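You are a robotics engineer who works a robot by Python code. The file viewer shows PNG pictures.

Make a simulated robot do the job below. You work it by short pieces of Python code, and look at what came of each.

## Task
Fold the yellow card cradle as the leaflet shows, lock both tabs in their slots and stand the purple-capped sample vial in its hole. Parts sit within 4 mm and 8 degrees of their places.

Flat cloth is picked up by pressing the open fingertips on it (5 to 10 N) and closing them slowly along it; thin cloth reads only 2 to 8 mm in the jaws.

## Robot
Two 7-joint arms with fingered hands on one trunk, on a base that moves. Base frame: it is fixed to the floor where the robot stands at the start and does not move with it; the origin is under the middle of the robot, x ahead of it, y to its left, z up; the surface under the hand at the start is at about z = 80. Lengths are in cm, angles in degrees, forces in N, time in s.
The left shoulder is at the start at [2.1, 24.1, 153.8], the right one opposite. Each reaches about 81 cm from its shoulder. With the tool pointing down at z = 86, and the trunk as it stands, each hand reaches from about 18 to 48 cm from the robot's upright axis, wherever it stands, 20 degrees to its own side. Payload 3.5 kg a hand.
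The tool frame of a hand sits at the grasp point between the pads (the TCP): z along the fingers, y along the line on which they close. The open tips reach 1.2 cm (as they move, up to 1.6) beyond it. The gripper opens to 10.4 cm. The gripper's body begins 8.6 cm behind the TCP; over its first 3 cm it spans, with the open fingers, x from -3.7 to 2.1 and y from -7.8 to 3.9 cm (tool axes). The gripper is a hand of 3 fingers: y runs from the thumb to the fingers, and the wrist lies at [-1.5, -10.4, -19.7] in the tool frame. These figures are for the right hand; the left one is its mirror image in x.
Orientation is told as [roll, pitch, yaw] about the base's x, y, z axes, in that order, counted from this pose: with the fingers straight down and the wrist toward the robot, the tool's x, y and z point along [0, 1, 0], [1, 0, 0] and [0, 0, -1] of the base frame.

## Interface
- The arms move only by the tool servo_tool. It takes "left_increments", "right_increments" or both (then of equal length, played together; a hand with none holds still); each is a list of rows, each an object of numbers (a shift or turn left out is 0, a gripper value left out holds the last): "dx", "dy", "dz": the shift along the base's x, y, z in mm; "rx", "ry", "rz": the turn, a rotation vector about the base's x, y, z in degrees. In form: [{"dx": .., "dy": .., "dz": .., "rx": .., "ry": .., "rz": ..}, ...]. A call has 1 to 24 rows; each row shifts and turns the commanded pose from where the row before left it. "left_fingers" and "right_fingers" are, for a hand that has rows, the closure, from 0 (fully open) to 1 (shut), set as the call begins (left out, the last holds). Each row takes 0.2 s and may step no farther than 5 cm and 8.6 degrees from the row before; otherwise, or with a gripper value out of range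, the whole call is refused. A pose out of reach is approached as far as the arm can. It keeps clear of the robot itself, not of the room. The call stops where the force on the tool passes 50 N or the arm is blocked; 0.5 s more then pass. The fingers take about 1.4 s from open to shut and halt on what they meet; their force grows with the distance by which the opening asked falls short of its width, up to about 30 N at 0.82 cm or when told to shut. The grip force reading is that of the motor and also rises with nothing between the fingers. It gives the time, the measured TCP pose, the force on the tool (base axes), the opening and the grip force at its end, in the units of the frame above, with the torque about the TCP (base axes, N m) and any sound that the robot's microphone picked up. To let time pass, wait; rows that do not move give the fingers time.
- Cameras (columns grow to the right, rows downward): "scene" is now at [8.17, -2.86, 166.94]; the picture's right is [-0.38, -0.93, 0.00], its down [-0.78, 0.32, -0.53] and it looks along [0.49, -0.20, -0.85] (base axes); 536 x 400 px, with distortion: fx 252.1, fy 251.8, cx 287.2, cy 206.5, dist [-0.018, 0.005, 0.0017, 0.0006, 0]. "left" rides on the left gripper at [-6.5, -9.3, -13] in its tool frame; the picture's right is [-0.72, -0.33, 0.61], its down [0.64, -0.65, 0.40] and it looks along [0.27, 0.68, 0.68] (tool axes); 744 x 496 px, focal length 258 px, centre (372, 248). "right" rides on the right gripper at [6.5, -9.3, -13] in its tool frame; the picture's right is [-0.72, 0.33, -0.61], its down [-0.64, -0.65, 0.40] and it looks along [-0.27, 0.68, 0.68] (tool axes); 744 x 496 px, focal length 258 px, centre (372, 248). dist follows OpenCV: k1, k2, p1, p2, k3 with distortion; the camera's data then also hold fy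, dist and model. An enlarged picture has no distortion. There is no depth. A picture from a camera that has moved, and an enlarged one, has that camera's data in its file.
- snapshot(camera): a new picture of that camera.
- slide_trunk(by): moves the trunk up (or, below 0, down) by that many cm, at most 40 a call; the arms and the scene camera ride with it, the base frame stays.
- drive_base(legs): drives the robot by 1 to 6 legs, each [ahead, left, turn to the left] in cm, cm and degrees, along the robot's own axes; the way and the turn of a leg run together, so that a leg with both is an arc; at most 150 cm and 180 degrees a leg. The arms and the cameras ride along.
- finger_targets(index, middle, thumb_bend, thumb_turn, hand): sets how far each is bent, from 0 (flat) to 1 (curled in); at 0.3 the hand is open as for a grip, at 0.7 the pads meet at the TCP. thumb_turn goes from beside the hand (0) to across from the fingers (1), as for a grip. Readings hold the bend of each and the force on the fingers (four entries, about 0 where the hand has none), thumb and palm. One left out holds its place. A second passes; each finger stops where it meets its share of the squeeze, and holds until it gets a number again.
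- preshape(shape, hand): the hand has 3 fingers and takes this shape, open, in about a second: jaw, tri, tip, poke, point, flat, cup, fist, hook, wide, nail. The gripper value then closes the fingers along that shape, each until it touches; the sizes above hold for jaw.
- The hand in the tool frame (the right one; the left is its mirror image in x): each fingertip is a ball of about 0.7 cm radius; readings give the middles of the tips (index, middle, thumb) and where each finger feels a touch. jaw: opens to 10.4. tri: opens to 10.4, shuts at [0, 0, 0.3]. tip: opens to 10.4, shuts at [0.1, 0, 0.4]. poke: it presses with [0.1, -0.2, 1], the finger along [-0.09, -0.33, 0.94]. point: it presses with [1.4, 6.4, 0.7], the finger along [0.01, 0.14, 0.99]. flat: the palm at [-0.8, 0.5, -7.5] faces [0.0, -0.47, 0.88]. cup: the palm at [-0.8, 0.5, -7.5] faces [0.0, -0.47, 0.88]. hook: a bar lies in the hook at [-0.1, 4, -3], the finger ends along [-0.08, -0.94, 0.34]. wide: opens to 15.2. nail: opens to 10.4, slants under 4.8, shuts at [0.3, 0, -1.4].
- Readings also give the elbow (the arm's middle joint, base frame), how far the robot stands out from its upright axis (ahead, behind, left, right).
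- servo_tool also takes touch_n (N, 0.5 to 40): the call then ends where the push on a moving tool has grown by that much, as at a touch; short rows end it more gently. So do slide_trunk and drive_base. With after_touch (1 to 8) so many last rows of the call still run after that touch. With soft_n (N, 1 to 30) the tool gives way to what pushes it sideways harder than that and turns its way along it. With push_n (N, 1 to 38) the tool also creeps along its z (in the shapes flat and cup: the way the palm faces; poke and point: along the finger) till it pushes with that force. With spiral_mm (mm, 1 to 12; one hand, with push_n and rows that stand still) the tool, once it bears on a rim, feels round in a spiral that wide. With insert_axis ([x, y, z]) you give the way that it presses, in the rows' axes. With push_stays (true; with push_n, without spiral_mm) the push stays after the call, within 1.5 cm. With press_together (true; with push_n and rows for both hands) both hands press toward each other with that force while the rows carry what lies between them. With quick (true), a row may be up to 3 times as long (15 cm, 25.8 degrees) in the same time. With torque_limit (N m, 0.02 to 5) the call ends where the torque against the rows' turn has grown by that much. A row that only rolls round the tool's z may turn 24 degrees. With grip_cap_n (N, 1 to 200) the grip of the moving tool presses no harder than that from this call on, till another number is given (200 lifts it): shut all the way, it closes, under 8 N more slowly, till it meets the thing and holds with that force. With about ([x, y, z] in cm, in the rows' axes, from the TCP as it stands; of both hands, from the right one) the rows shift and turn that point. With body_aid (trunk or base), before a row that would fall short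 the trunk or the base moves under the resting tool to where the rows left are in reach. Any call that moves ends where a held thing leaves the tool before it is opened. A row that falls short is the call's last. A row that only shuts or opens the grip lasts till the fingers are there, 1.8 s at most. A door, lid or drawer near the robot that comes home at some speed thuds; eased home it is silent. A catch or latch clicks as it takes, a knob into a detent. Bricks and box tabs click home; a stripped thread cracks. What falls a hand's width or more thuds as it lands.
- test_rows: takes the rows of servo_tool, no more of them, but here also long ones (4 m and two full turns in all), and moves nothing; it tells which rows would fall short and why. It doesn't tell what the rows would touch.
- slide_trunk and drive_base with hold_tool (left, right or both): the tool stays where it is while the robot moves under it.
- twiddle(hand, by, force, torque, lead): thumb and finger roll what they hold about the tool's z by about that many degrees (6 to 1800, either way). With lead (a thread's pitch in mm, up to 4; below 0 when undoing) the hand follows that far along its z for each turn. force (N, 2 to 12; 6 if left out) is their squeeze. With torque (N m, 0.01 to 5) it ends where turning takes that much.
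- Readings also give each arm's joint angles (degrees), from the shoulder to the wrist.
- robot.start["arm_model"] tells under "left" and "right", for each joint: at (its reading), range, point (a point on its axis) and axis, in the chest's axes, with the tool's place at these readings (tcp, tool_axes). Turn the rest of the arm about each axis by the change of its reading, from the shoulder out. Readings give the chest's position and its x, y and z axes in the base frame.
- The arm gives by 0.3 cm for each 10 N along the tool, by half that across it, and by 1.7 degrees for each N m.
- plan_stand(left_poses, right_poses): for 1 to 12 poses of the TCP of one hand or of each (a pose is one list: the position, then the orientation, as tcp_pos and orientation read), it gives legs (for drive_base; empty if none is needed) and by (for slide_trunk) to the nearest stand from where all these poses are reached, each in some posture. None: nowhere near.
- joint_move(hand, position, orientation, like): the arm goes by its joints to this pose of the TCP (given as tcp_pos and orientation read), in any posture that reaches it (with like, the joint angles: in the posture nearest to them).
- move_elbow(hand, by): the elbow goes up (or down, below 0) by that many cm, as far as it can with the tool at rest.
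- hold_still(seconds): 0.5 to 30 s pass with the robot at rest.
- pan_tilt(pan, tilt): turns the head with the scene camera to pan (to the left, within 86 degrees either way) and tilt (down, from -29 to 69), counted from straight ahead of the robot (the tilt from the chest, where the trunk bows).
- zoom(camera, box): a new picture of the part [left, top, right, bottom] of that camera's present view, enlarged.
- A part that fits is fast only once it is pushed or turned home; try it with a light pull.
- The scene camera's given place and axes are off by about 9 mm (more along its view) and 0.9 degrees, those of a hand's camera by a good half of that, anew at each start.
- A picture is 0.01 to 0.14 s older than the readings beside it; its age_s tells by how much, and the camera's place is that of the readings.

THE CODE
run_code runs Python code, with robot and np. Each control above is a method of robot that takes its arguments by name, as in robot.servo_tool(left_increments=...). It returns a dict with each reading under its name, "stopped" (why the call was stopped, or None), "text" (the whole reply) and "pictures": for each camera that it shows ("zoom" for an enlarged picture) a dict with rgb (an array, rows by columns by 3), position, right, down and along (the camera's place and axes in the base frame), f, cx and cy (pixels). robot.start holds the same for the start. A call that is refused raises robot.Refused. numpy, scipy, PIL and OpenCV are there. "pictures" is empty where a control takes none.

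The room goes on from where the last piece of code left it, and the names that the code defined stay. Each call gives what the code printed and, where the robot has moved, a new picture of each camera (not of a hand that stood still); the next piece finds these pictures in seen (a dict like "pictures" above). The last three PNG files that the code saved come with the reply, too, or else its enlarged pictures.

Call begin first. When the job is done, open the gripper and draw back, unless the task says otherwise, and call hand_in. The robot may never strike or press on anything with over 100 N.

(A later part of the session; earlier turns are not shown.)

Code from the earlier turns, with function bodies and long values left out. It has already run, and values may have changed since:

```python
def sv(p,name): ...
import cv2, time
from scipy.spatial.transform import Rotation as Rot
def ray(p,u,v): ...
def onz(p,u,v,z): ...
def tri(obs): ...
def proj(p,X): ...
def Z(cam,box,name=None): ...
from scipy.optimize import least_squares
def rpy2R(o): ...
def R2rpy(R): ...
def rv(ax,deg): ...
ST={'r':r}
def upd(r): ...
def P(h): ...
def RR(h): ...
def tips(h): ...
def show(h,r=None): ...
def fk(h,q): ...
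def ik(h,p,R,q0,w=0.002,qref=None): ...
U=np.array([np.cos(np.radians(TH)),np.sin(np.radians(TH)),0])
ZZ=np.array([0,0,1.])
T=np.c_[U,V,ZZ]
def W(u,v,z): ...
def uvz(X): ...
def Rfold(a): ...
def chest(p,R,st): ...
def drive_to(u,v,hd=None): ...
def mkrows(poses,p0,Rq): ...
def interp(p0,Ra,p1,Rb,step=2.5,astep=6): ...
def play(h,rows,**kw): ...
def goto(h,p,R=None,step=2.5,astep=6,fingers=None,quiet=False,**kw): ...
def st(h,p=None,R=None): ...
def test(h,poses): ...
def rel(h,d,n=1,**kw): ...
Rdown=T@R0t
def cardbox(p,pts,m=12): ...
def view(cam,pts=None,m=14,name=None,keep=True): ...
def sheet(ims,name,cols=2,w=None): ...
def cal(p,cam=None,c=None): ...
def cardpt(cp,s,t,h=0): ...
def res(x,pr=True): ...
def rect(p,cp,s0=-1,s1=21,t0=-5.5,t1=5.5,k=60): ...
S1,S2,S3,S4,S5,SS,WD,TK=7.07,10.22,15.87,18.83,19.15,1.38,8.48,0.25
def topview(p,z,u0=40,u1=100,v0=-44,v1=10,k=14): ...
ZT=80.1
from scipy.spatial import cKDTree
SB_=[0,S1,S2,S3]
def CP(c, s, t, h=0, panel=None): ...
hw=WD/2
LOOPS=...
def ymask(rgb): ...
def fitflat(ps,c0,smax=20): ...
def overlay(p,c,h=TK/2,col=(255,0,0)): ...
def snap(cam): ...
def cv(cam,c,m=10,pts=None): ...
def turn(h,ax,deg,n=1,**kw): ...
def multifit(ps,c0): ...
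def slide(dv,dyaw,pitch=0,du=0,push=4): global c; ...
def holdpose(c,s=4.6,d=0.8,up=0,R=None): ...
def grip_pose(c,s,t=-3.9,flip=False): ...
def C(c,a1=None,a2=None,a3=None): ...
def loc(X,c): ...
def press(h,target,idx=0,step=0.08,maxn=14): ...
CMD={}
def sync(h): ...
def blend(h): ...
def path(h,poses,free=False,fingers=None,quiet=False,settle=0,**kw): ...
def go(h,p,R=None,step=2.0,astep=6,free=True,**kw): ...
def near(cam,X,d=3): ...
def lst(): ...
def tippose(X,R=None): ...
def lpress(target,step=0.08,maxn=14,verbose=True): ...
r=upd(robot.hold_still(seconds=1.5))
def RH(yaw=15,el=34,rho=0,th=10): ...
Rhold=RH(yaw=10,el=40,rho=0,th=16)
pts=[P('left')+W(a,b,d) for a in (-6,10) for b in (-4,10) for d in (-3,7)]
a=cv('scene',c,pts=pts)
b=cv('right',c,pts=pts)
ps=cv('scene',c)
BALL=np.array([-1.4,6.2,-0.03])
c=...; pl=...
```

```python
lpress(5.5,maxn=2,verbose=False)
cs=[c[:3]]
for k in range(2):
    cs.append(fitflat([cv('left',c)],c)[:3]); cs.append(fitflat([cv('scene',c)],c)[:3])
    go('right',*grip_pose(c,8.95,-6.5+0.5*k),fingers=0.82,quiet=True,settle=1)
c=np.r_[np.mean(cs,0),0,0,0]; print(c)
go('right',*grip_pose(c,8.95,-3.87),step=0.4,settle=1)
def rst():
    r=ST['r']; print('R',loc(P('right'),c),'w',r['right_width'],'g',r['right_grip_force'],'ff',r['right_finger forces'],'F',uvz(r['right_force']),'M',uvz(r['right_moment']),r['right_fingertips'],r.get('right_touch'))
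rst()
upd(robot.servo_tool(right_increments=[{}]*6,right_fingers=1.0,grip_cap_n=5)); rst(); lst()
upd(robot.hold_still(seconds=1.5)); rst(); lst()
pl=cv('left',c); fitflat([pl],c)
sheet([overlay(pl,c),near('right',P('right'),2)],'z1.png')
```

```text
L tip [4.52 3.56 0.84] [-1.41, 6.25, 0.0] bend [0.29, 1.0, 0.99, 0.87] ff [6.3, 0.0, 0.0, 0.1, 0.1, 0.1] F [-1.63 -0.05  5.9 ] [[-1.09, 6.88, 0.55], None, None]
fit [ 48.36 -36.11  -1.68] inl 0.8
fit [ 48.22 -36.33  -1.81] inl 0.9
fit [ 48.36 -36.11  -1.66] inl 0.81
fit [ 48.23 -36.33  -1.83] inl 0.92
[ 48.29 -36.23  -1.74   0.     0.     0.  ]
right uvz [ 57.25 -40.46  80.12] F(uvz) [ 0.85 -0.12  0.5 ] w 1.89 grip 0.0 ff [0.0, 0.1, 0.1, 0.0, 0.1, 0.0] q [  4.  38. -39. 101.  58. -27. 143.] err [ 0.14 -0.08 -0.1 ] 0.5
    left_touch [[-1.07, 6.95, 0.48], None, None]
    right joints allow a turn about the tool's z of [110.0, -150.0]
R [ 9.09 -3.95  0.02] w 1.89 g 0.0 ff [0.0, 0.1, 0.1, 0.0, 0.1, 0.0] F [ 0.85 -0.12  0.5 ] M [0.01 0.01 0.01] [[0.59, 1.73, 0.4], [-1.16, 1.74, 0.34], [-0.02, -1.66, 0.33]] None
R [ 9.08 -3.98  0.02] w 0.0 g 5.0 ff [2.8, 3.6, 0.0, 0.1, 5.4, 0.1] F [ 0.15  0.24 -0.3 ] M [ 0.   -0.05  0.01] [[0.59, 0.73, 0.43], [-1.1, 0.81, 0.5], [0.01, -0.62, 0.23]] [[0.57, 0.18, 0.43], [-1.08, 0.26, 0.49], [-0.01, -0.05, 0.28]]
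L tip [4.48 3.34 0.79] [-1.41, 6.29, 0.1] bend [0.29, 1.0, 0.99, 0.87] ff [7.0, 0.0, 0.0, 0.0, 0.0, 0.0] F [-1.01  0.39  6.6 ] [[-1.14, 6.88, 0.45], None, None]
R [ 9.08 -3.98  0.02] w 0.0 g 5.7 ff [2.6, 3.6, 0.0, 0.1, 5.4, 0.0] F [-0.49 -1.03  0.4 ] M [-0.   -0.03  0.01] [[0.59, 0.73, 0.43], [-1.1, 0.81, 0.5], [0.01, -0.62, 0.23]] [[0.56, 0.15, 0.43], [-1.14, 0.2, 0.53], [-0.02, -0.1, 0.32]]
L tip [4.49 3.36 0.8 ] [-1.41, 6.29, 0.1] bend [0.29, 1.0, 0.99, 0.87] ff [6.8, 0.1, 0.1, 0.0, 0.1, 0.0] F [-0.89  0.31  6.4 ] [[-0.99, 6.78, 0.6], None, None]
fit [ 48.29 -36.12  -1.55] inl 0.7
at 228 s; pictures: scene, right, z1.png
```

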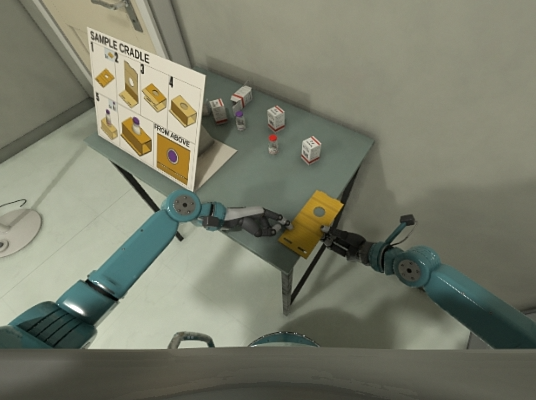

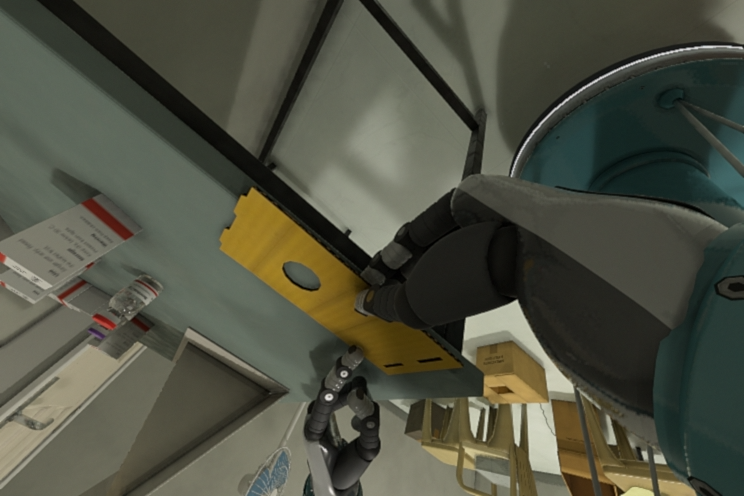

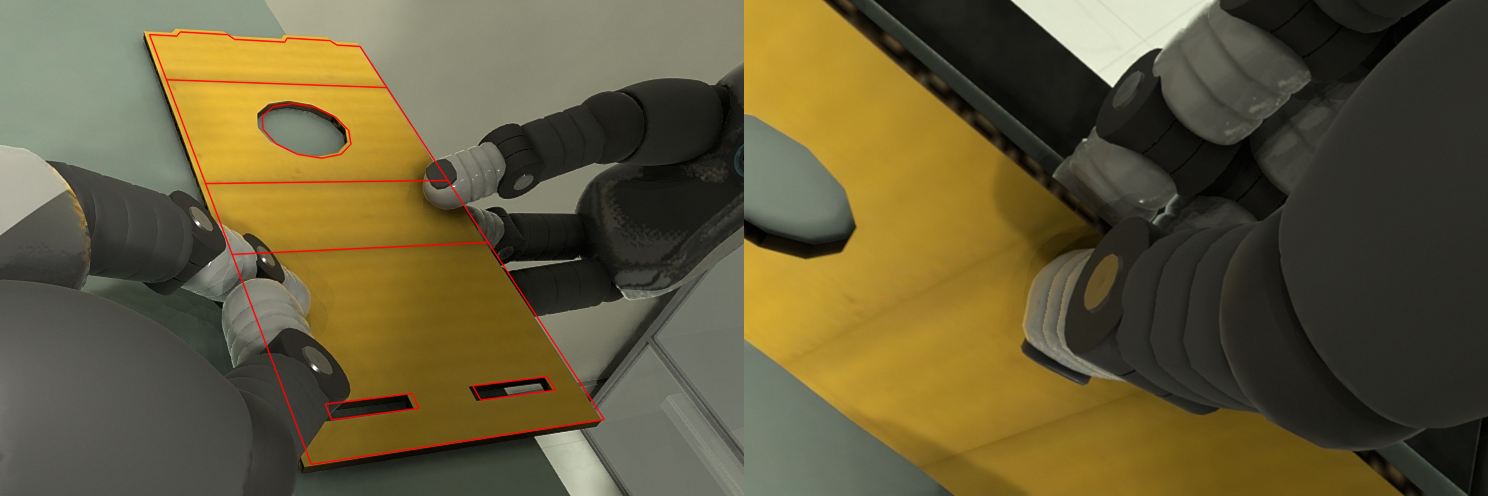

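```python
GT=-3.87
def fold(s,a_to,step=4,**kw):
    global c
    a0=c[3:].copy(); a1=np.array(a_to,float); n=int(max(1,np.ceil(max(np.abs(a1-a0).max(),abs((a1-a0).sum()))/step)))
    poses=[grip_pose(np.r_[c[:3],a0+(a1-a0)*k/n],s,GT) for k in range(1,n+1)]
    r=path('right',poses,quiet=True,settle=2,**kw); c=np.r_[c[:3],a1]; rst(); lst(); return r
def look(name='z1.png',h=(TK/2,),cams=('left','right','scene'),ov=True):
    global LP
    LP={k:cv(k,c) for k in cams}
    sheet([overlay(p,c,h) if ov else p for p in LP.values()],name)
fold(8.95,[30,0,0],step=3)
look()
```

```text
R [ 8.68 -4.03  1.08] w 0.0 g 5.3 ff [5.5, 0.7, 0.0, 0.1, 5.2, 0.0] F [ 0.66  0.25 -1.8 ] M [-0.02  0.09 -0.04] [[0.62, 0.92, 0.32], [-0.99, 0.57, 0.44], [0.11, -0.66, 0.24]] [[0.7, 0.4, 0.43], [-0.93, 0.02, 0.38], [-0.01, -0.06, 0.27]]
L tip [4.45 3.42 1.01] [-1.36, 6.19, -0.03] bend [0.29, 1.0, 0.99, 0.87] ff [7.5, 0.0, 0.0, 0.0, 0.0, 0.0] F [-0.8  -0.08  6.9 ] [[-1.13, 6.83, 0.5], None, None]
at 230 s; pictures: scene, right, left, z1.png
```

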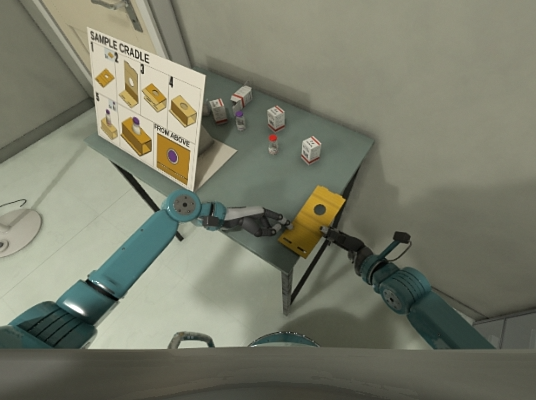

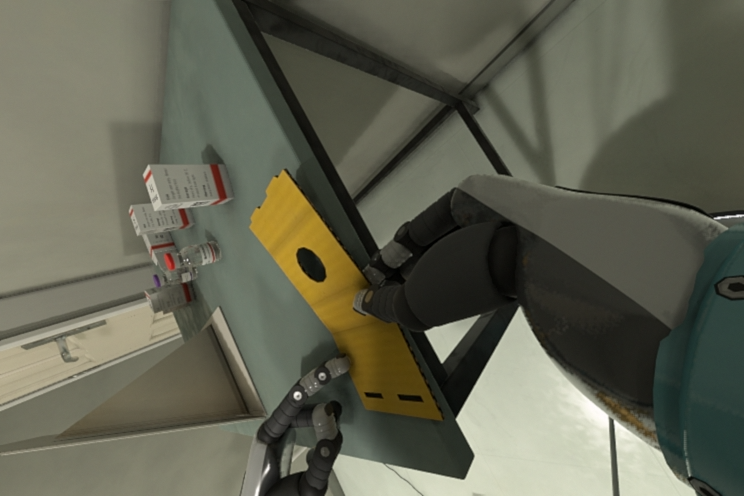

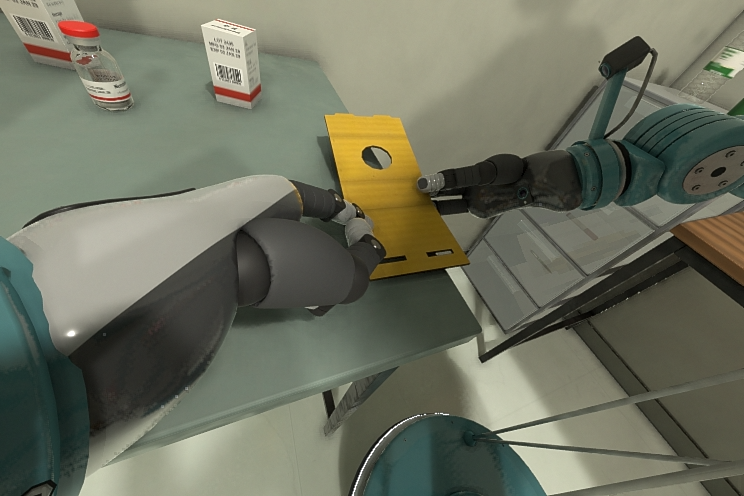

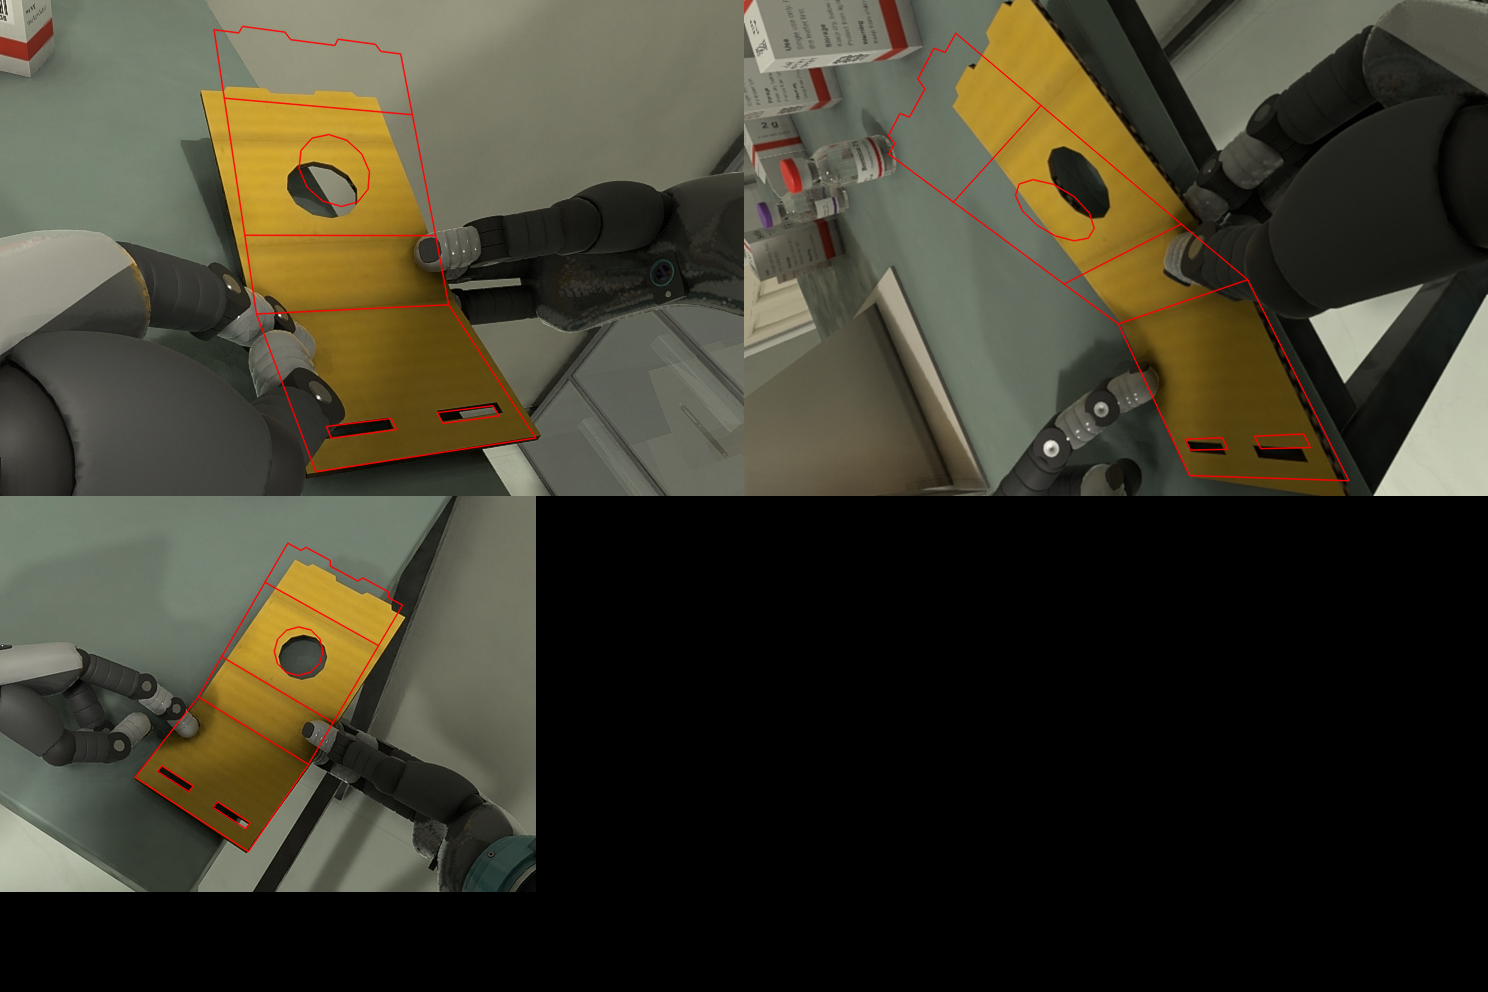

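```python
PP=[[],[],[],[]]
for lp in LOOPS:
    for a_,b_ in zip(lp,lp[1:]+lp[:1]):
        n=int(np.linalg.norm(np.subtract(a_,b_))/0.02)+2
        k=int(np.searchsorted([S1,S2,S3],(a_[0]+b_[0])/2)); PP[k]+=list(np.linspace(a_,b_,n))
for k,s_ in enumerate((S1,S2,S3)):
    for kk in (k,k+1): PP[kk]+=list(np.linspace((s_,-hw),(s_,hw),400))
PP=[np.array(x) for x in PP]
def frames(x):
    # x: u,v,yaw,a1,a2,a3,dz,roll,pitch (roll about the base's left edge, pitch about its slot end)
    R=rv(ZZ,x[2])@T@Rot.from_euler('xy',[x[7],x[8]],degrees=True).as_matrix()
    R0_=rv(ZZ,x[2])@T
    o=W(x[0],x[1],ZT+TK/2+x[6])+(R0_-R)@np.array([0,hw,0]); F=[]
    for k in range(4):
        F.append((o,R))
        if k<3: o=o+R[:,0]*(SB_[k+1]-SB_[k]); R=R@Rot.from_euler('y',-x[3+k],degrees=True).as_matrix()
    return F
def XP(x,s,t,h=0,k=None):
    k=int(np.searchsorted([S1,S2,S3],s-1e-9)) if k is None else k
    o,R=frames(x)[k]; return o+R@np.array([s-SB_[k],t,h])
def projn(p,X):
    d=X-p['position']; z=d@p['along']; return np.c_[p['cx']+p['f']*(d@p['right'])/z,p['cy']+p['f']*(d@p['down'])/z]
def modelpx(p,x,off=0):
    out=[]
    for k,(o,R) in enumerate(frames(x)):
        h=np.sign((p['position']-o)@R[:,2])*TK/2
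        out.append(o+off+np.c_[PP[k][:,0]-SB_[k],PP[k][:,1],np.full(len(PP[k]),h)]@R.T)
    return projn(p,np.vstack(out))
def contour(p,sub=4):
    m=ymask(p['rgb']); cs,_=cv2.findContours(m,cv2.RETR_LIST,cv2.CHAIN_APPROX_NONE); H,Wd=m.shape
    q=np.vstack([k[:,0] for k in cs if len(k)>50])[::sub].astype(float)
    return q[(q[:,0]>1)&(q[:,1]>1)&(q[:,0]<Wd-2)&(q[:,1]<H-2)]
def fit3(ps,x0,scales=(0.4,0.12,0.04),verbose=True):
    x0=np.r_[x0,np.zeros(9-len(x0))]; Q=[contour(p) for p in ps]
    K=[np.linalg.norm(XP(x0,S1,0)-p['position'])/p['f'] for p in ps]
    def f(y,fs):
        o=[]
        for i,p in enumerate(ps):
            d=cKDTree(modelpx(p,y[:9],y[9+3*i:12+3*i])).query(Q[i])[0]*K[i]
            o.append(np.sqrt(np.log1p((d/fs)**2))*0.5)
        return np.concatenate(o+[y[9:]/0.08,[y[6]/0.04,y[7]/1.0,y[8]/1.0]])
    y=np.r_[x0,np.zeros(3*len(ps))]; sc=np.r_[1,1,8,8,8,15,1,8,8,np.ones(3*len(ps))]
    for fs in scales:
        def jac(y,fs):
            f0=f(y,fs); return np.array([(f(y+np.eye(len(y))[j]*sc[j]*0.01,fs)-f0)/(sc[j]*0.01) for j in range(len(y))]).T
        y=least_squares(f,y,jac,args=(fs,),x_scale=sc,max_nfev=14).x
    inl=[round(float(np.mean(cKDTree(modelpx(p,y[:9],y[9+3*i:12+3*i])).query(Q[i])[0]*K[i]<0.07)),2) for i,p in enumerate(ps)]
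    if verbose: print('fit3 u,v,yaw',y[:3],'angles',y[3:6].round(1),'dz,roll,pitch',y[6:9],'inl',inl)
    for i,p in enumerate(ps): p['off']=y[9+3*i:12+3*i]
    return y[:9]
def ov3(p,x):
    im=p['rgb'].copy()
    for a,b in modelpx(p,x,p.get('off',0))[::6].round().astype(int):
        if 0<=b<im.shape[0] and 0<=a<im.shape[1]: im[b,a]=(255,0,0)
    return im
t0=time.time(); x=fit3(list(LP.values()),C(c,16,0,0)); print(time.time()-t0)
sheet([ov3(p,x) for p in LP.values()],'z1.png')
```

```text
fit3 u,v,yaw [ 48.2 -36.2  -3.2] angles [14.4 -0.5  0.7] dz,roll,pitch [ 0.01 -3.54  0.07] inl [0.84, 0.87, 0.83]
8.508337259292603
at 230 s; pictures: z1.png
```

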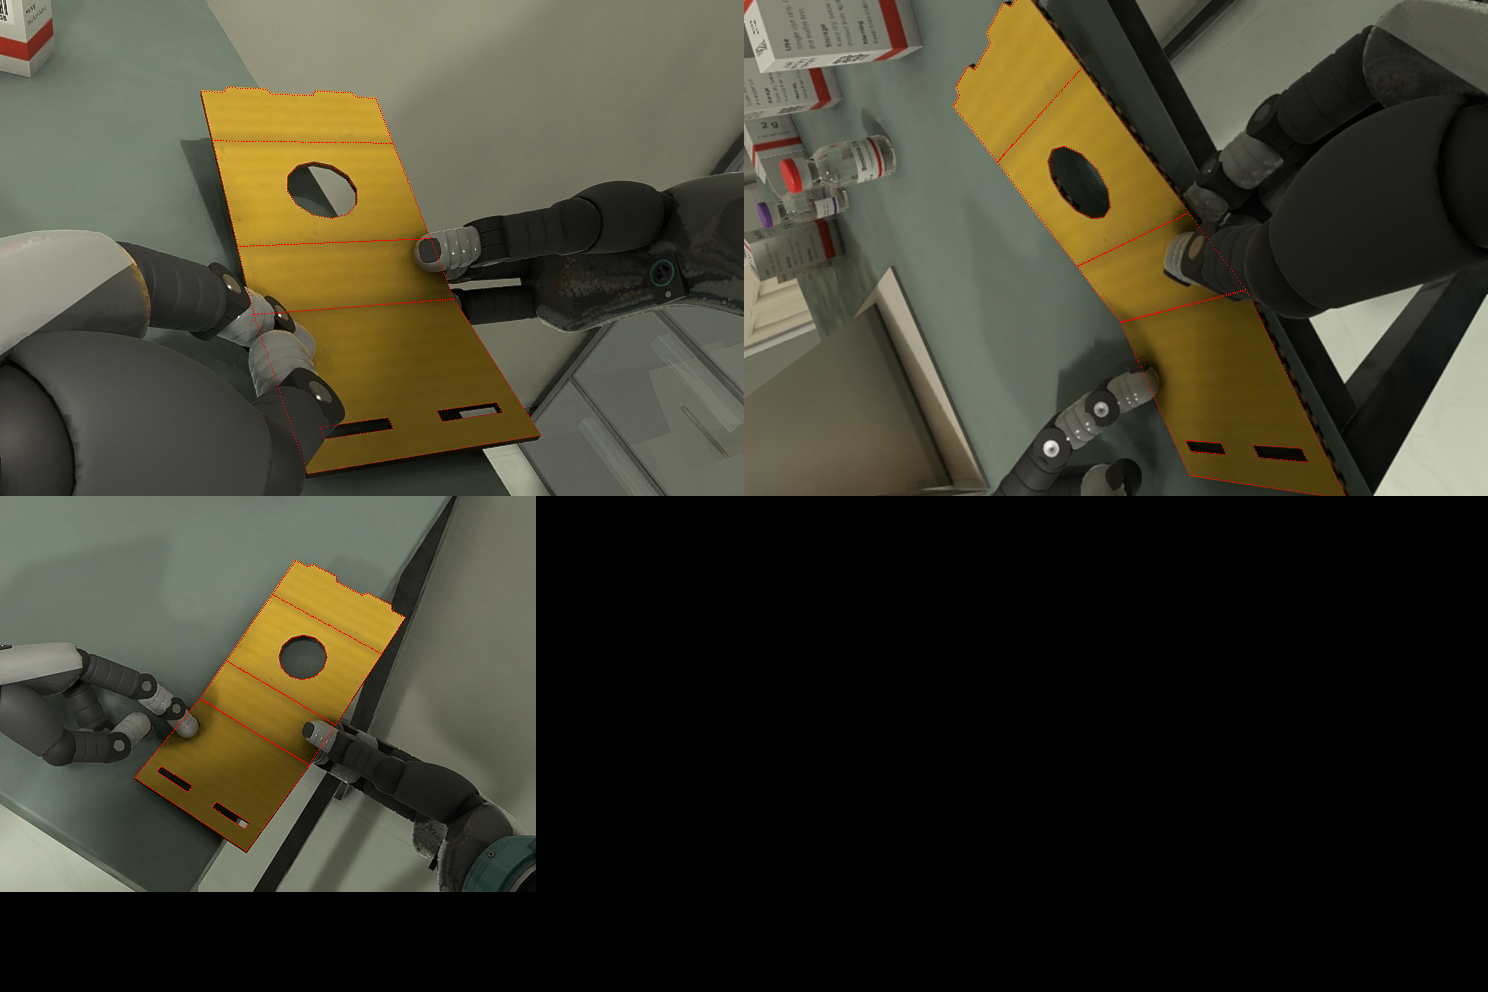

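```python
def meas(x0,cams=('left','right','scene'),name='z1.png',scales=(0.4,0.12,0.04)):
    global LP,x
    cc=np.array(x0[:6],float)
    LP={k:cv(k,cc,m=16) for k in cams}
    x=fit3(list(LP.values()),x0,scales)
    if name: sheet([ov3(p,x) for p in LP.values()],name,cols=3 if len(cams)==3 else 2)
    return x
upd(robot.servo_tool(right_increments=[{}]*6,right_fingers=1.0,grip_cap_n=12)); rst(); lst()
x0=x.copy(); x0[3]=22; meas(x0)
```

```text
R [ 8.65 -4.03  1.08] w 0.0 g 11.4 ff [9.0, 2.3, 0.1, 0.0, 10.2, 0.0] F [ 0.73  0.88 -1.8 ] M [-0.03  0.03 -0.02] [[0.5, 0.79, 0.38], [-0.99, 0.57, 0.44], [0.15, -0.58, 0.32]] [[0.55, 0.4, 0.39], [-0.92, -0.06, 0.33], [0.01, -0.11, 0.31]]
L tip [4.41 3.41 0.99] [-1.36, 6.19, -0.03] bend [0.29, 1.0, 0.99, 0.87] ff [7.3, 0.0, 0.1, 0.0, 0.0, 0.0] F [-2.07 -0.36  8.1 ] [[-1.12, 6.96, 0.53], None, None]
fit3 u,v,yaw [ 48.2  -36.18  -3.26] angles [16.4 -0.4  0.7] dz,roll,pitch [ 0.   -2.73  0.08] inl [0.84, 0.86, 0.83]
at 232 s; pictures: scene, left
```

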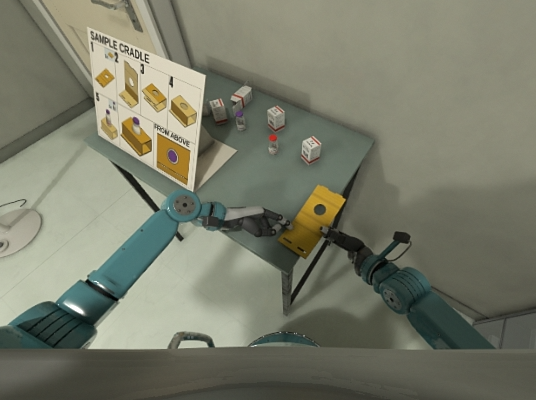

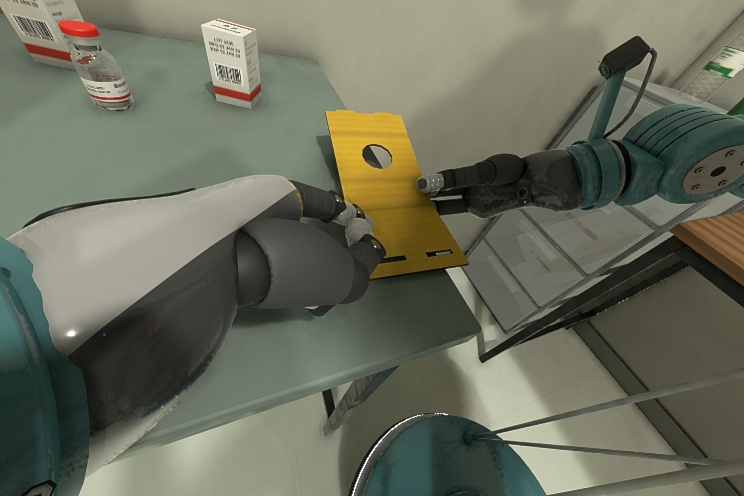

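```python
LAG=0
def foldto(s,a_to,lag,step=3,flip=False,cbase=None,**kw):
    global c,LAG
    a0=c[3:].copy(); a1=np.array(a_to,float); cb0=c[:3].copy(); cb1=cb0 if cbase is None else np.array(cbase,float)
    n=int(max(3,np.ceil(max(np.abs(a1-a0).max(),abs((a1-a0).sum()+lag-LAG))/step)))
    poses=[]
    for k in range(1,n+1):
        cc=np.r_[cb0+(cb1-cb0)*k/n,a0+(a1-a0)*k/n]; p,R=grip_pose(cc,s,GT,flip)
        poses.append((p,R@rv([0,0,-1],LAG+(lag-LAG)*k/n)))
    r=path('right',poses,quiet=True,settle=2,**kw); c=np.r_[cb1,a1]; LAG=lag; rst(); lst(); return r
foldto(8.95,[35,0,0],18)
x0=x.copy(); x0[3]=35; x0[7]=0; meas(x0,name='z2.png')
```

```text
R [ 8.62 -3.92  1.21] w 0.0 g 12.5 ff [10.2, 1.5, 0.0, 0.1, 12.4, 0.0] F [-0.96  1.12 -0.9 ] M [-0.01  0.08  0.02] [[0.67, 0.72, 0.36], [-0.99, 0.57, 0.44], [0.15, -0.58, 0.32]] [[0.67, 0.39, 0.46], [-0.9, -0.13, 0.36], [0.05, -0.09, 0.3]]
L tip [4.49 3.37 0.94] [-1.4, 6.28, 0.0] bend [0.28, 1.0, 0.99, 0.87] ff [6.5, 0.0, 0.1, 0.0, 0.1, 0.0] F [-0.9 -0.1  6.5] [[-1.15, 6.95, 0.52], None, None]
fit3 u,v,yaw [ 48.33 -36.29  -1.69] angles [34.9  0.7  0.6] dz,roll,pitch [-0.01 -0.27  0.06] inl [0.85, 0.83, 0.81]
at 234 s; pictures: scene, right
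```

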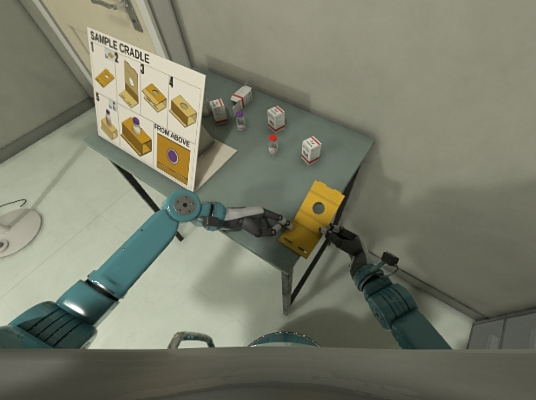

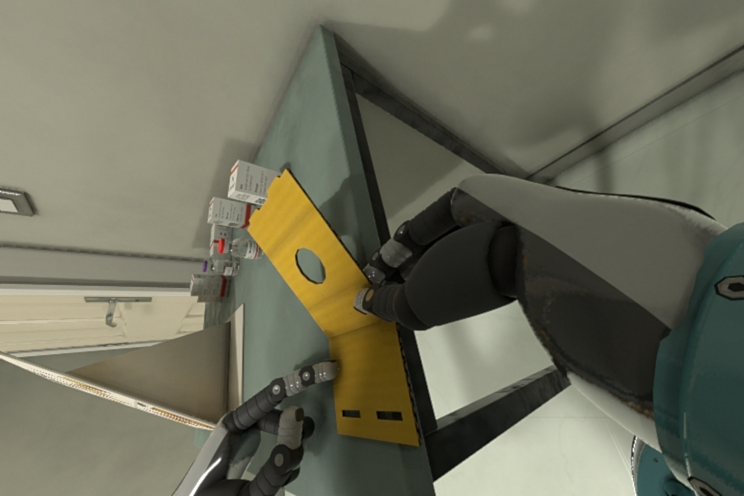

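```python
foldto(8.95,[70,0,0],19)
meas(np.r_[c,0,0,0],name=None)
foldto(8.95,[95,0,0],19)
meas(np.r_[c,0,0,0],name='z3.png')
```

```text
R [ 7.64 -3.96  1.94] w 0.0 g 12.2 ff [10.2, 1.0, 0.0, 0.0, 12.4, 0.0] F [-0.54  2.44  0.1 ] M [0.   0.09 0.  ] [[0.54, 0.88, 0.4], [-0.99, 0.57, 0.44], [0.15, -0.58, 0.32]] [[0.64, 0.4, 0.41], [-0.93, 0.01, 0.42], [0.02, -0.06, 0.26]]
L tip [4.58 3.41 0.83] [-1.4, 6.28, 0.0] bend [0.28, 1.0, 0.99, 0.87] ff [5.8, 0.0, 0.1, 0.1, 0.1, 0.0] F [ 1.15 -1.49  5.5 ] [[-1.1, 6.91, 0.42], None, None]
fit3 u,v,yaw [ 48.43 -36.38  -1.14] angles [71.9  0.6 -0.3] dz,roll,pitch [-0.01 -0.21 -0.12] inl [0.83, 0.75, 0.82]
R [ 6.9  -3.82  1.95] w 0.0 g 12.1 ff [9.7, 1.6, 0.0, 0.0, 12.1, 0.1] F [-0.57  0.28 -0.7 ] M [-0.02  0.07 -0.01] [[0.57, 0.82, 0.33], [-1.06, 0.59, 0.42], [0.15, -0.58, 0.32]] [[0.71, 0.34, 0.42], [-1.0, 0.08, 0.48], [-0.08, -0.11, 0.31]]
L tip [4.54 3.48 0.89] [-1.42, 6.19, -0.03] bend [0.29, 1.0, 0.99, 0.87] ff [6.3, 0.1, 0.0, 0.0, 0.1, 0.0] F [2.38 0.83 6.6 ] [[-1.14, 6.82, 0.5], None, None]
fit3 u,v,yaw [ 48.44 -36.54   0.52] angles [100.5  -0.6   1.6] dz,roll,pitch [-0.   -0.34 -0.13] inl [0.75, 0.73, 0.74]
at 239 s; pictures: scene, right, left
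```

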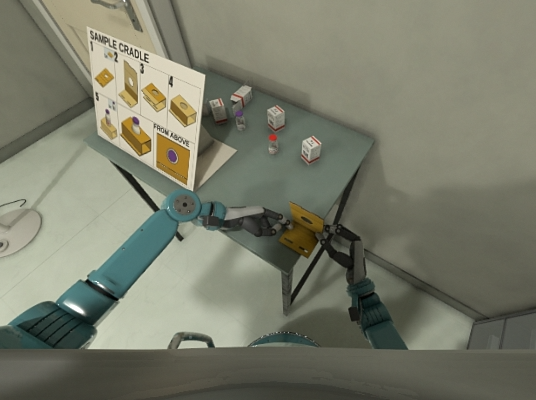

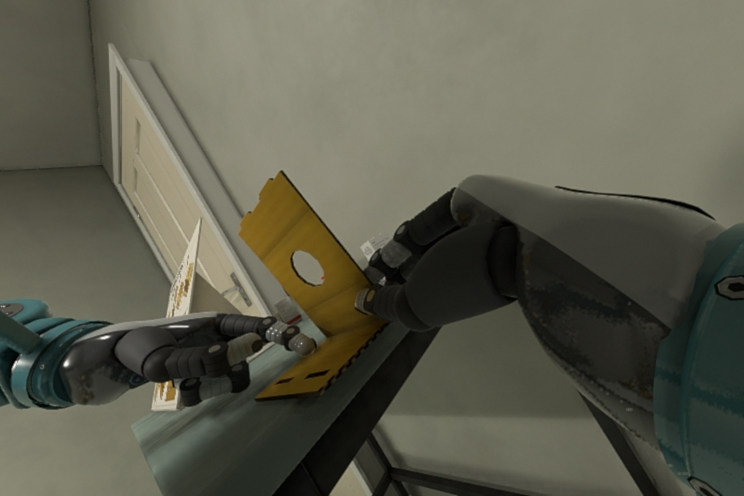

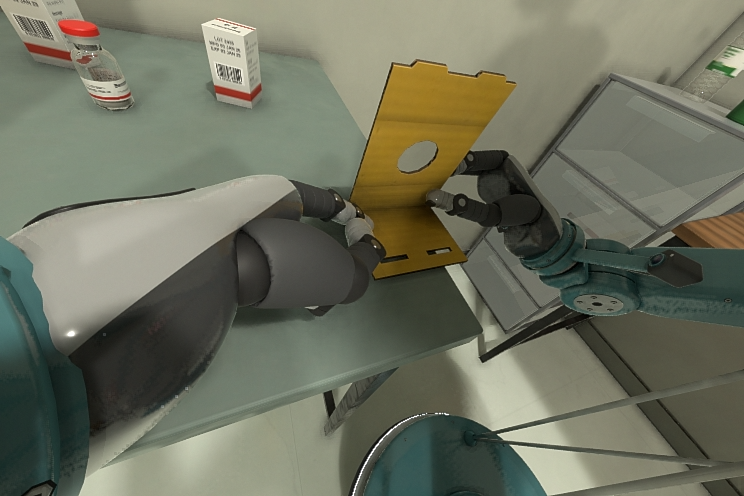

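```python
cb=[48.4,-36.45,-0.6]
foldto(8.95,[86,0,0],0,cbase=[48.35,-36.3,-1.2])
upd(robot.servo_tool(right_increments=[{}]*5,right_fingers=0.88)); rst(); lst()
meas(np.r_[x[:3],84,0,0,0,0,0],name='z1.png')
```

```text
R [ 7.2  -3.81  1.98] w 0.0 g 12.5 ff [7.7, 3.7, 0.0, 0.1, 10.4, 0.0] F [1.32 0.5  3.3 ] M [-0.03  0.    0.01] [[0.55, 0.66, 0.45], [-1.09, 0.64, 0.56], [-0.08, -0.6, 0.21]] [[0.65, 0.35, 0.4], [-1.05, 0.19, 0.42], [0.0, -0.04, 0.35]]
L tip [4.46 3.48 0.89] [-1.42, 6.19, -0.03] bend [0.29, 1.0, 0.99, 0.87] ff [6.4, 0.0, 0.0, 0.0, 0.1, 0.0] F [ 0.83 -0.53  6.2 ] [[-1.09, 6.86, 0.43], None, None]
R [ 7.32 -3.88  2.02] w 1.3 g 0.0 ff [0.6, 0.0, 0.1, 0.0, 0.0, 0.0] F [ 0.29  0.99 -0.3 ] M [-0.05 -0.01 -0.01] [[0.62, 1.54, 0.42], [-1.04, 1.49, 0.42], [-0.05, -1.4, 0.29]] [[0.91, 0.87, 0.39], None, None]
L tip [4.46 3.47 0.86] [-1.42, 6.19, -0.03] bend [0.29, 1.0, 0.99, 0.87] ff [5.9, 0.0, 0.0, 0.0, 0.1, 0.0] F [ 0.49 -0.81  5.4 ] [[-0.99, 6.82, 0.46], None, None]
fit3 u,v,yaw [ 48.39 -36.53   0.43] angles [70.1  0.6 -0.3] dz,roll,pitch [-0.   -0.2  -0.22] inl [0.83, 0.71, 0.8]
at 244 s; pictures: scene, right
```

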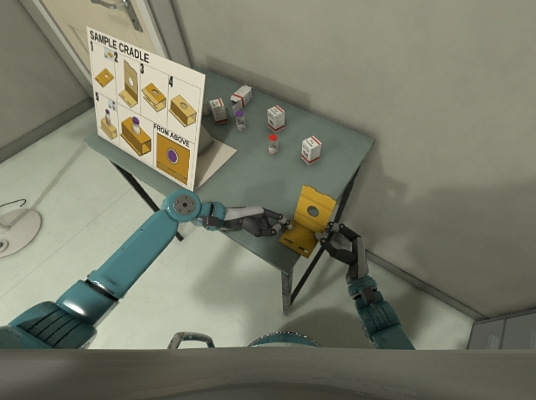

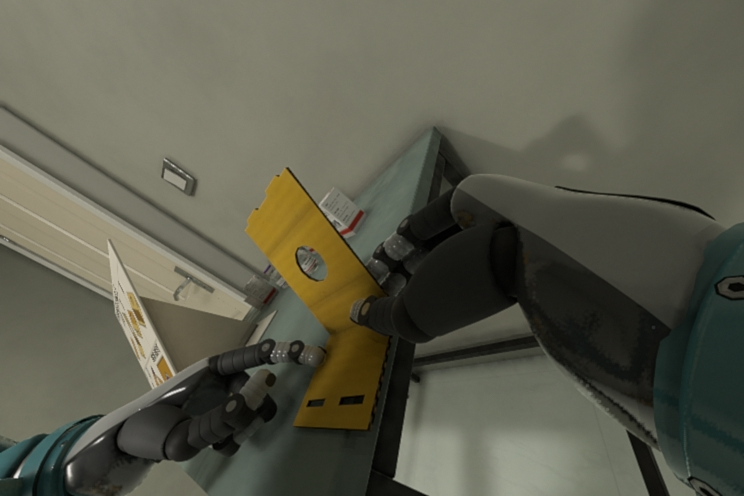

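```python
foldto(8.95,[62,0,0],0,cbase=x[:3])
meas(np.r_[x[:3],62,0,0,0,0,0],name='z2.png')
upd(robot.hold_still(seconds=4)); rst()
meas(x,name=None,scales=(0.12,0.04))
```

```text
R [ 7.86 -4.03  1.84] w 1.21 g 0.0 ff [0.0, 0.0, 0.0, 0.0, 0.1, 0.0] F [-1.58  0.67 -0.7 ] M [ 0.   -0.01 -0.01] [[0.55, 1.26, 0.38], [-1.04, 1.49, 0.42], [-0.05, -1.4, 0.29]] None
L tip [4.59 3.49 0.81] [-1.42, 6.3, 0.07] bend [0.29, 1.0, 0.99, 0.87] ff [6.5, 0.1, 0.1, 0.0, 0.1, 0.0] F [-0.49 -0.11  6.2 ] [[-1.06, 6.88, 0.49], None, None]
fit3 u,v,yaw [ 48.39 -36.52   0.48] angles [64.3  1.2  0. ] dz,roll,pitch [ 0.   -0.16 -0.25] inl [0.83, 0.69, 0.8]
R [ 7.88 -4.05  1.82] w 1.21 g 0.0 ff [0.0, 0.0, 0.1, 0.1, 0.1, 0.0] F [ 0.44 -0.62  0.2 ] M [-0.02  0.04 -0.01] [[0.55, 1.26, 0.38], [-1.04, 1.49, 0.42], [-0.05, -1.4, 0.29]] None
fit3 u,v,yaw [ 48.38 -36.51   0.53] angles [64.3  1.1 -0. ] dz,roll,pitch [ 0.   -0.15 -0.28] inl [0.85, 0.67, 0.81]
at 250 s; pictures: scene, right
```

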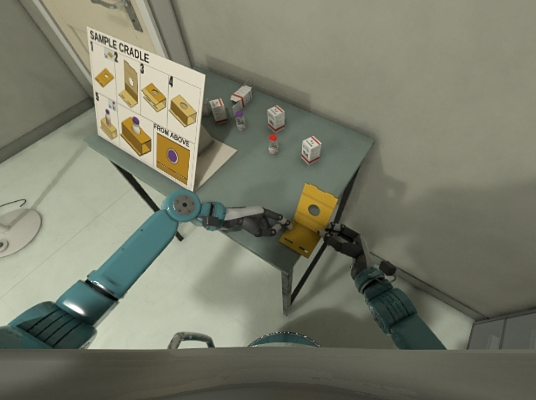

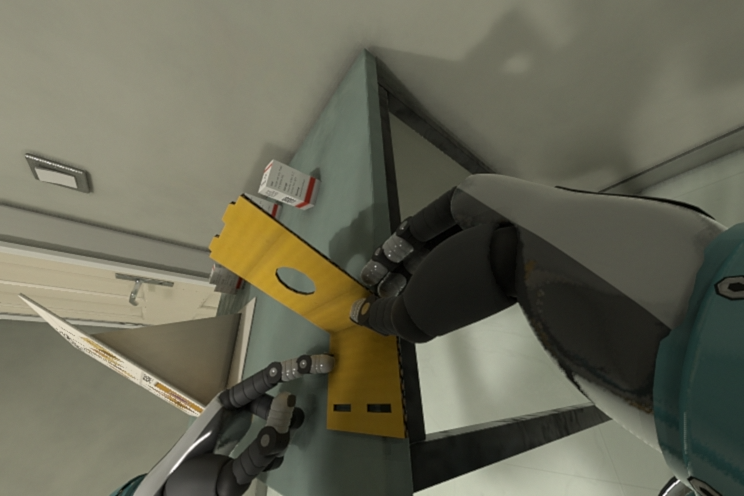

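```python
c=np.r_[x[:3],64.3,0,0]; LAG=0
go('right',*grip_pose(c,9.15,GT),step=0.3,free=False,quiet=True)
upd(robot.servo_tool(right_increments=[{}]*6,right_fingers=1.0,grip_cap_n=12)); rst(); lst()
zl=CMD['left'][0].copy()
go('left',zl+W(0,0,0.8),step=0.3,free=False,quiet=True)
go('left',zl+W(-1.4,-0.1,0.8),step=0.4,free=False,quiet=True)
go('left',zl+W(-1.4,-0.1,0.24),step=0.2,free=False,quiet=True,settle=2); lst()
lpress(6,maxn=5,verbose=False)
meas(x,name='z3.png')
test('right',[(lambda p,R:(p,R@rv([0,0,-1],17)))(*grip_pose(C(c,a),9.15,GT)) for a in range(70,146,10)])
```

```text
R [ 7.88 -4.06  1.95] w 0.01 g 11.9 ff [7.6, 3.6, 0.0, 0.0, 11.2, 0.0] F [-0.72  0.46  0.7 ] M [ 0.02 -0.01 -0.01] [[0.49, 0.64, 0.37], [-1.15, 0.66, 0.35], [-0.02, -0.69, 0.29]] [[0.54, 0.14, 0.39], [-1.07, 0.18, 0.46], [-0.03, -0.13, 0.31]]
L tip [4.57 3.47 0.85] [-1.45, 6.27, 0.02] bend [0.29, 1.0, 0.99, 0.87] ff [6.2, 0.0, 0.0, 0.1, 0.1, 0.0] F [ 0.38 -0.33  5.7 ] [[-1.17, 6.96, 0.57], None, None]
L tip [3.01 3.37 0.82] [-1.42, 6.21, -0.03] bend [0.29, 1.0, 0.99, 0.87] ff [2.6, 0.0, 0.1, 0.0, 0.0, 0.1] F [-0.73  0.04  1.7 ] [[-1.18, 6.86, 0.5], None, None]
L tip [3.1  3.29 0.96] [-1.4, 6.36, -0.12] bend [0.29, 1.0, 0.99, 0.87] ff [6.0, 0.0, 0.0, 0.0, 0.0, 0.0] F [-0.84 -0.39  6.7 ] [[-1.14, 6.93, 0.51], None, None]
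fit3 u,v,yaw [ 48.22 -36.85   2.59] angles [63.1  0.9 -0.2] dz,roll,pitch [-0.   -0.11 -0.09] inl [0.87, 0.66, 0.8]
every row is in reach
right fingertips at the last pose, as now bent (base frame): [[43.9, -50.5, 82.4], [45.5, -50.8, 81.8], [43.8, -50.6, 81.0]]
at 258 s; pictures: scene, right, left
```

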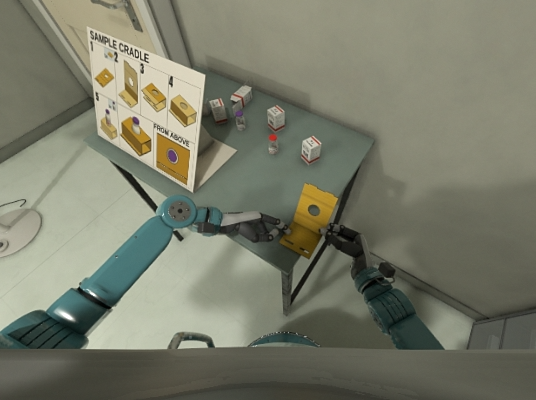

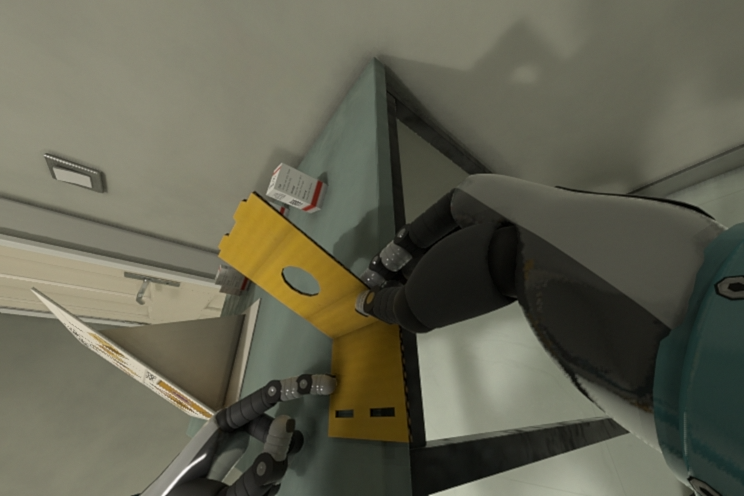

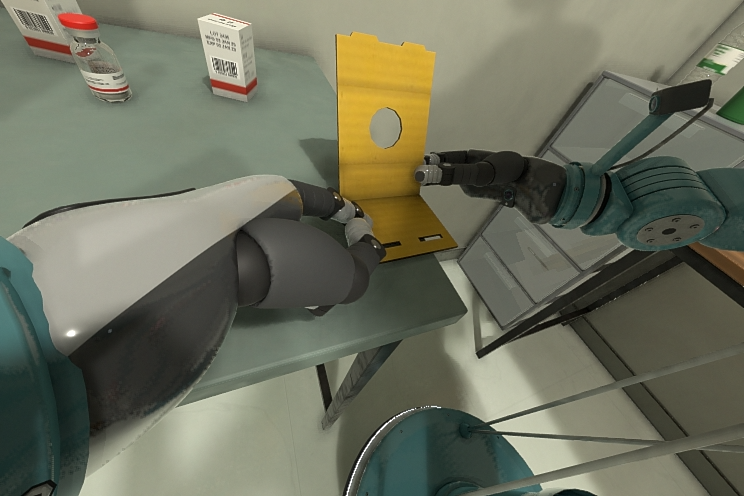

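```python
foldto(9.15,[110,0,0],16)
meas(np.r_[x[:3],110,0,0,0,0,0],name='z1.png')
```

```text
R [ 6.4  -3.88  2.07] w 0.01 g 11.5 ff [9.8, 1.1, 0.0, 0.1, 11.9, 0.1] F [-1.2   0.35  0.1 ] M [0.01 0.06 0.01] [[0.7, 0.67, 0.38], [-1.07, 0.6, 0.31], [0.14, -0.69, 0.35]] [[0.62, 0.22, 0.4], [-1.01, 0.02, 0.36], [-0.07, -0.19, 0.24]]
L tip [3.05 3.31 1.03] [-1.46, 6.28, -0.12] bend [0.29, 1.0, 0.99, 0.87] ff [6.4, 0.1, 0.1, 0.0, 0.0, 0.1] F [0.12 0.85 6.2 ] [[-1.11, 6.86, 0.47], None, None]
fit3 u,v,yaw [ 48.45 -36.83   4.18] angles [118.6  -1.3   1.3] dz,roll,pitch [-0.02 -1.83 -0.19] inl [0.69, 0.66, 0.71]
at 263 s; pictures: scene, right, left
```

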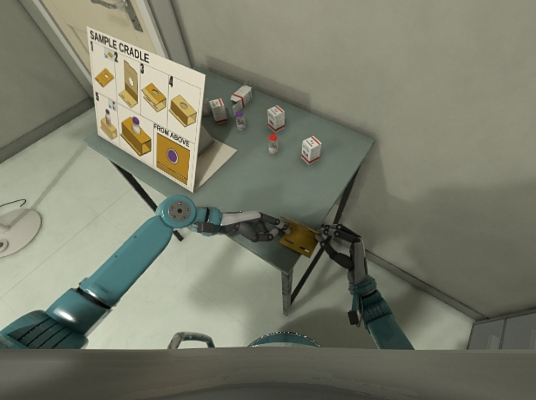

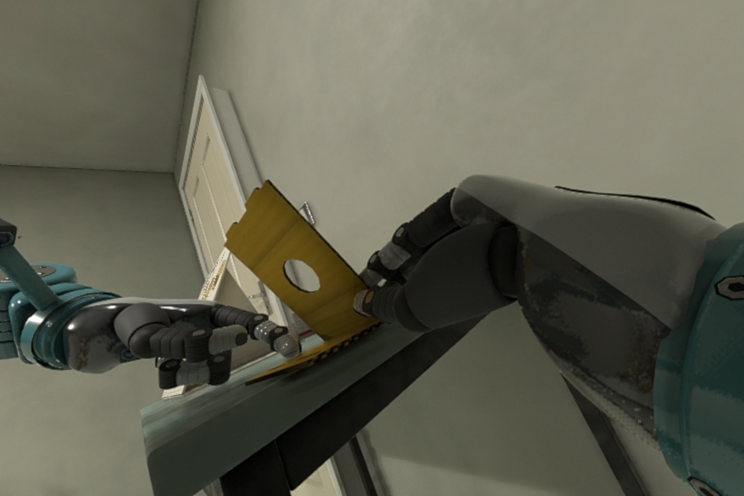

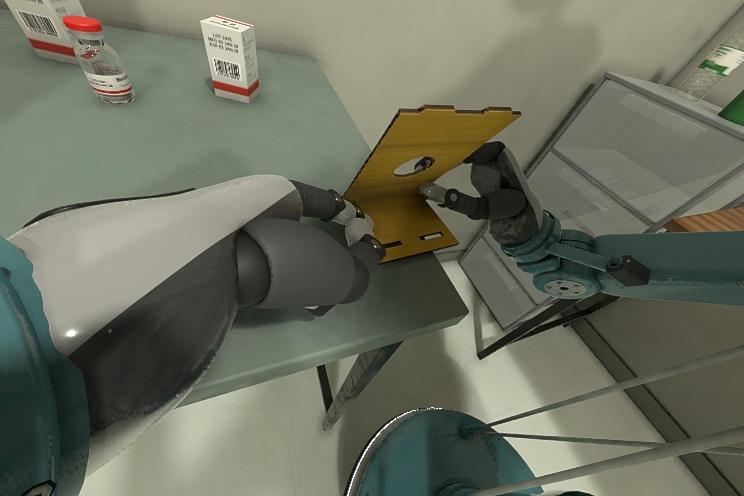

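```python
foldto(9.15,[127,0,0],7.5,step=2)
meas(np.r_[x[:3],127,0,0,0,-1,0],name=None)
foldto(9.15,[90,0,0],-4)
upd(robot.servo_tool(right_increments=[{}]*5,right_fingers=0.86)); rst(); lst()
meas(np.r_[x[:3],88,0,0,0,0,0],name='z1.png')
```

```text
R [ 5.65 -3.88  1.7 ] w 0.01 g 11.9 ff [9.6, 2.1, 0.1, 0.0, 10.8, 0.1] F [ 1.04 -1.92 -1.  ] M [0.03 0.03 0.04] [[0.7, 0.67, 0.38], [-1.14, 0.54, 0.4], [0.14, -0.69, 0.35]] [[0.76, 0.2, 0.39], [-0.99, -0.03, 0.32], [0.02, -0.25, 0.32]]
L tip [2.92 3.23 0.84] [-1.34, 6.17, 0.09] bend [0.29, 1.0, 0.99, 0.87] ff [6.9, 0.1, 0.0, 0.0, 0.0, 0.1] F [-1.32  1.35  6.9 ] [[-1.04, 6.84, 0.43], None, None]
fit3 u,v,yaw [ 48.34 -36.68   3.45] angles [128.7   0.1   0.9] dz,roll,pitch [-0.02 -0.38  0.08] inl [0.82, 0.56, 0.77]
R [ 6.85 -3.99  2.21] w 0.01 g 11.3 ff [7.6, 4.0, 0.1, 0.0, 10.9, 0.0] F [ 0.39 -0.84 -1.3 ] M [-0.03 -0.01 -0.03] [[0.69, 0.55, 0.31], [-1.12, 0.77, 0.39], [0.02, -0.67, 0.34]] [[0.6, 0.11, 0.41], [-1.08, 0.32, 0.3], [0.09, -0.12, 0.26]]
L tip [3.06 3.26 0.94] [-1.44, 6.33, -0.05] bend [0.29, 1.0, 0.99, 0.87] ff [5.9, 0.0, 0.0, 0.0, 0.0, 0.0] F [-0.61 -0.03  5.9 ] [[-0.96, 6.89, 0.55], None, None]
R [ 6.84 -3.98  2.24] w 1.41 g 0.1 ff [0.1, 0.0, 0.0, 0.0, 0.0, 0.0] F [ 0.41 -0.01 -0.7 ] M [-0.    0.05 -0.03] [[0.59, 1.39, 0.37], [-1.06, 1.39, 0.38], [-0.02, -1.5, 0.33]] None
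L tip [3.05 3.27 0.95] [-1.44, 6.33, -0.05] bend [0.29, 1.0, 0.99, 0.87] ff [6.4, 0.0, 0.0, 0.1, 0.1, 0.0] F [-1.55  0.99  6.5 ] [[-1.03, 6.87, 0.51], None, None]
fit3 u,v,yaw [ 48.3  -36.74   2.9 ] angles [90.   0.8  0.7] dz,roll,pitch [-0.03 -0.09  0.02] inl [0.85, 0.62, 0.71]
at 272 s; pictures: scene, right
```

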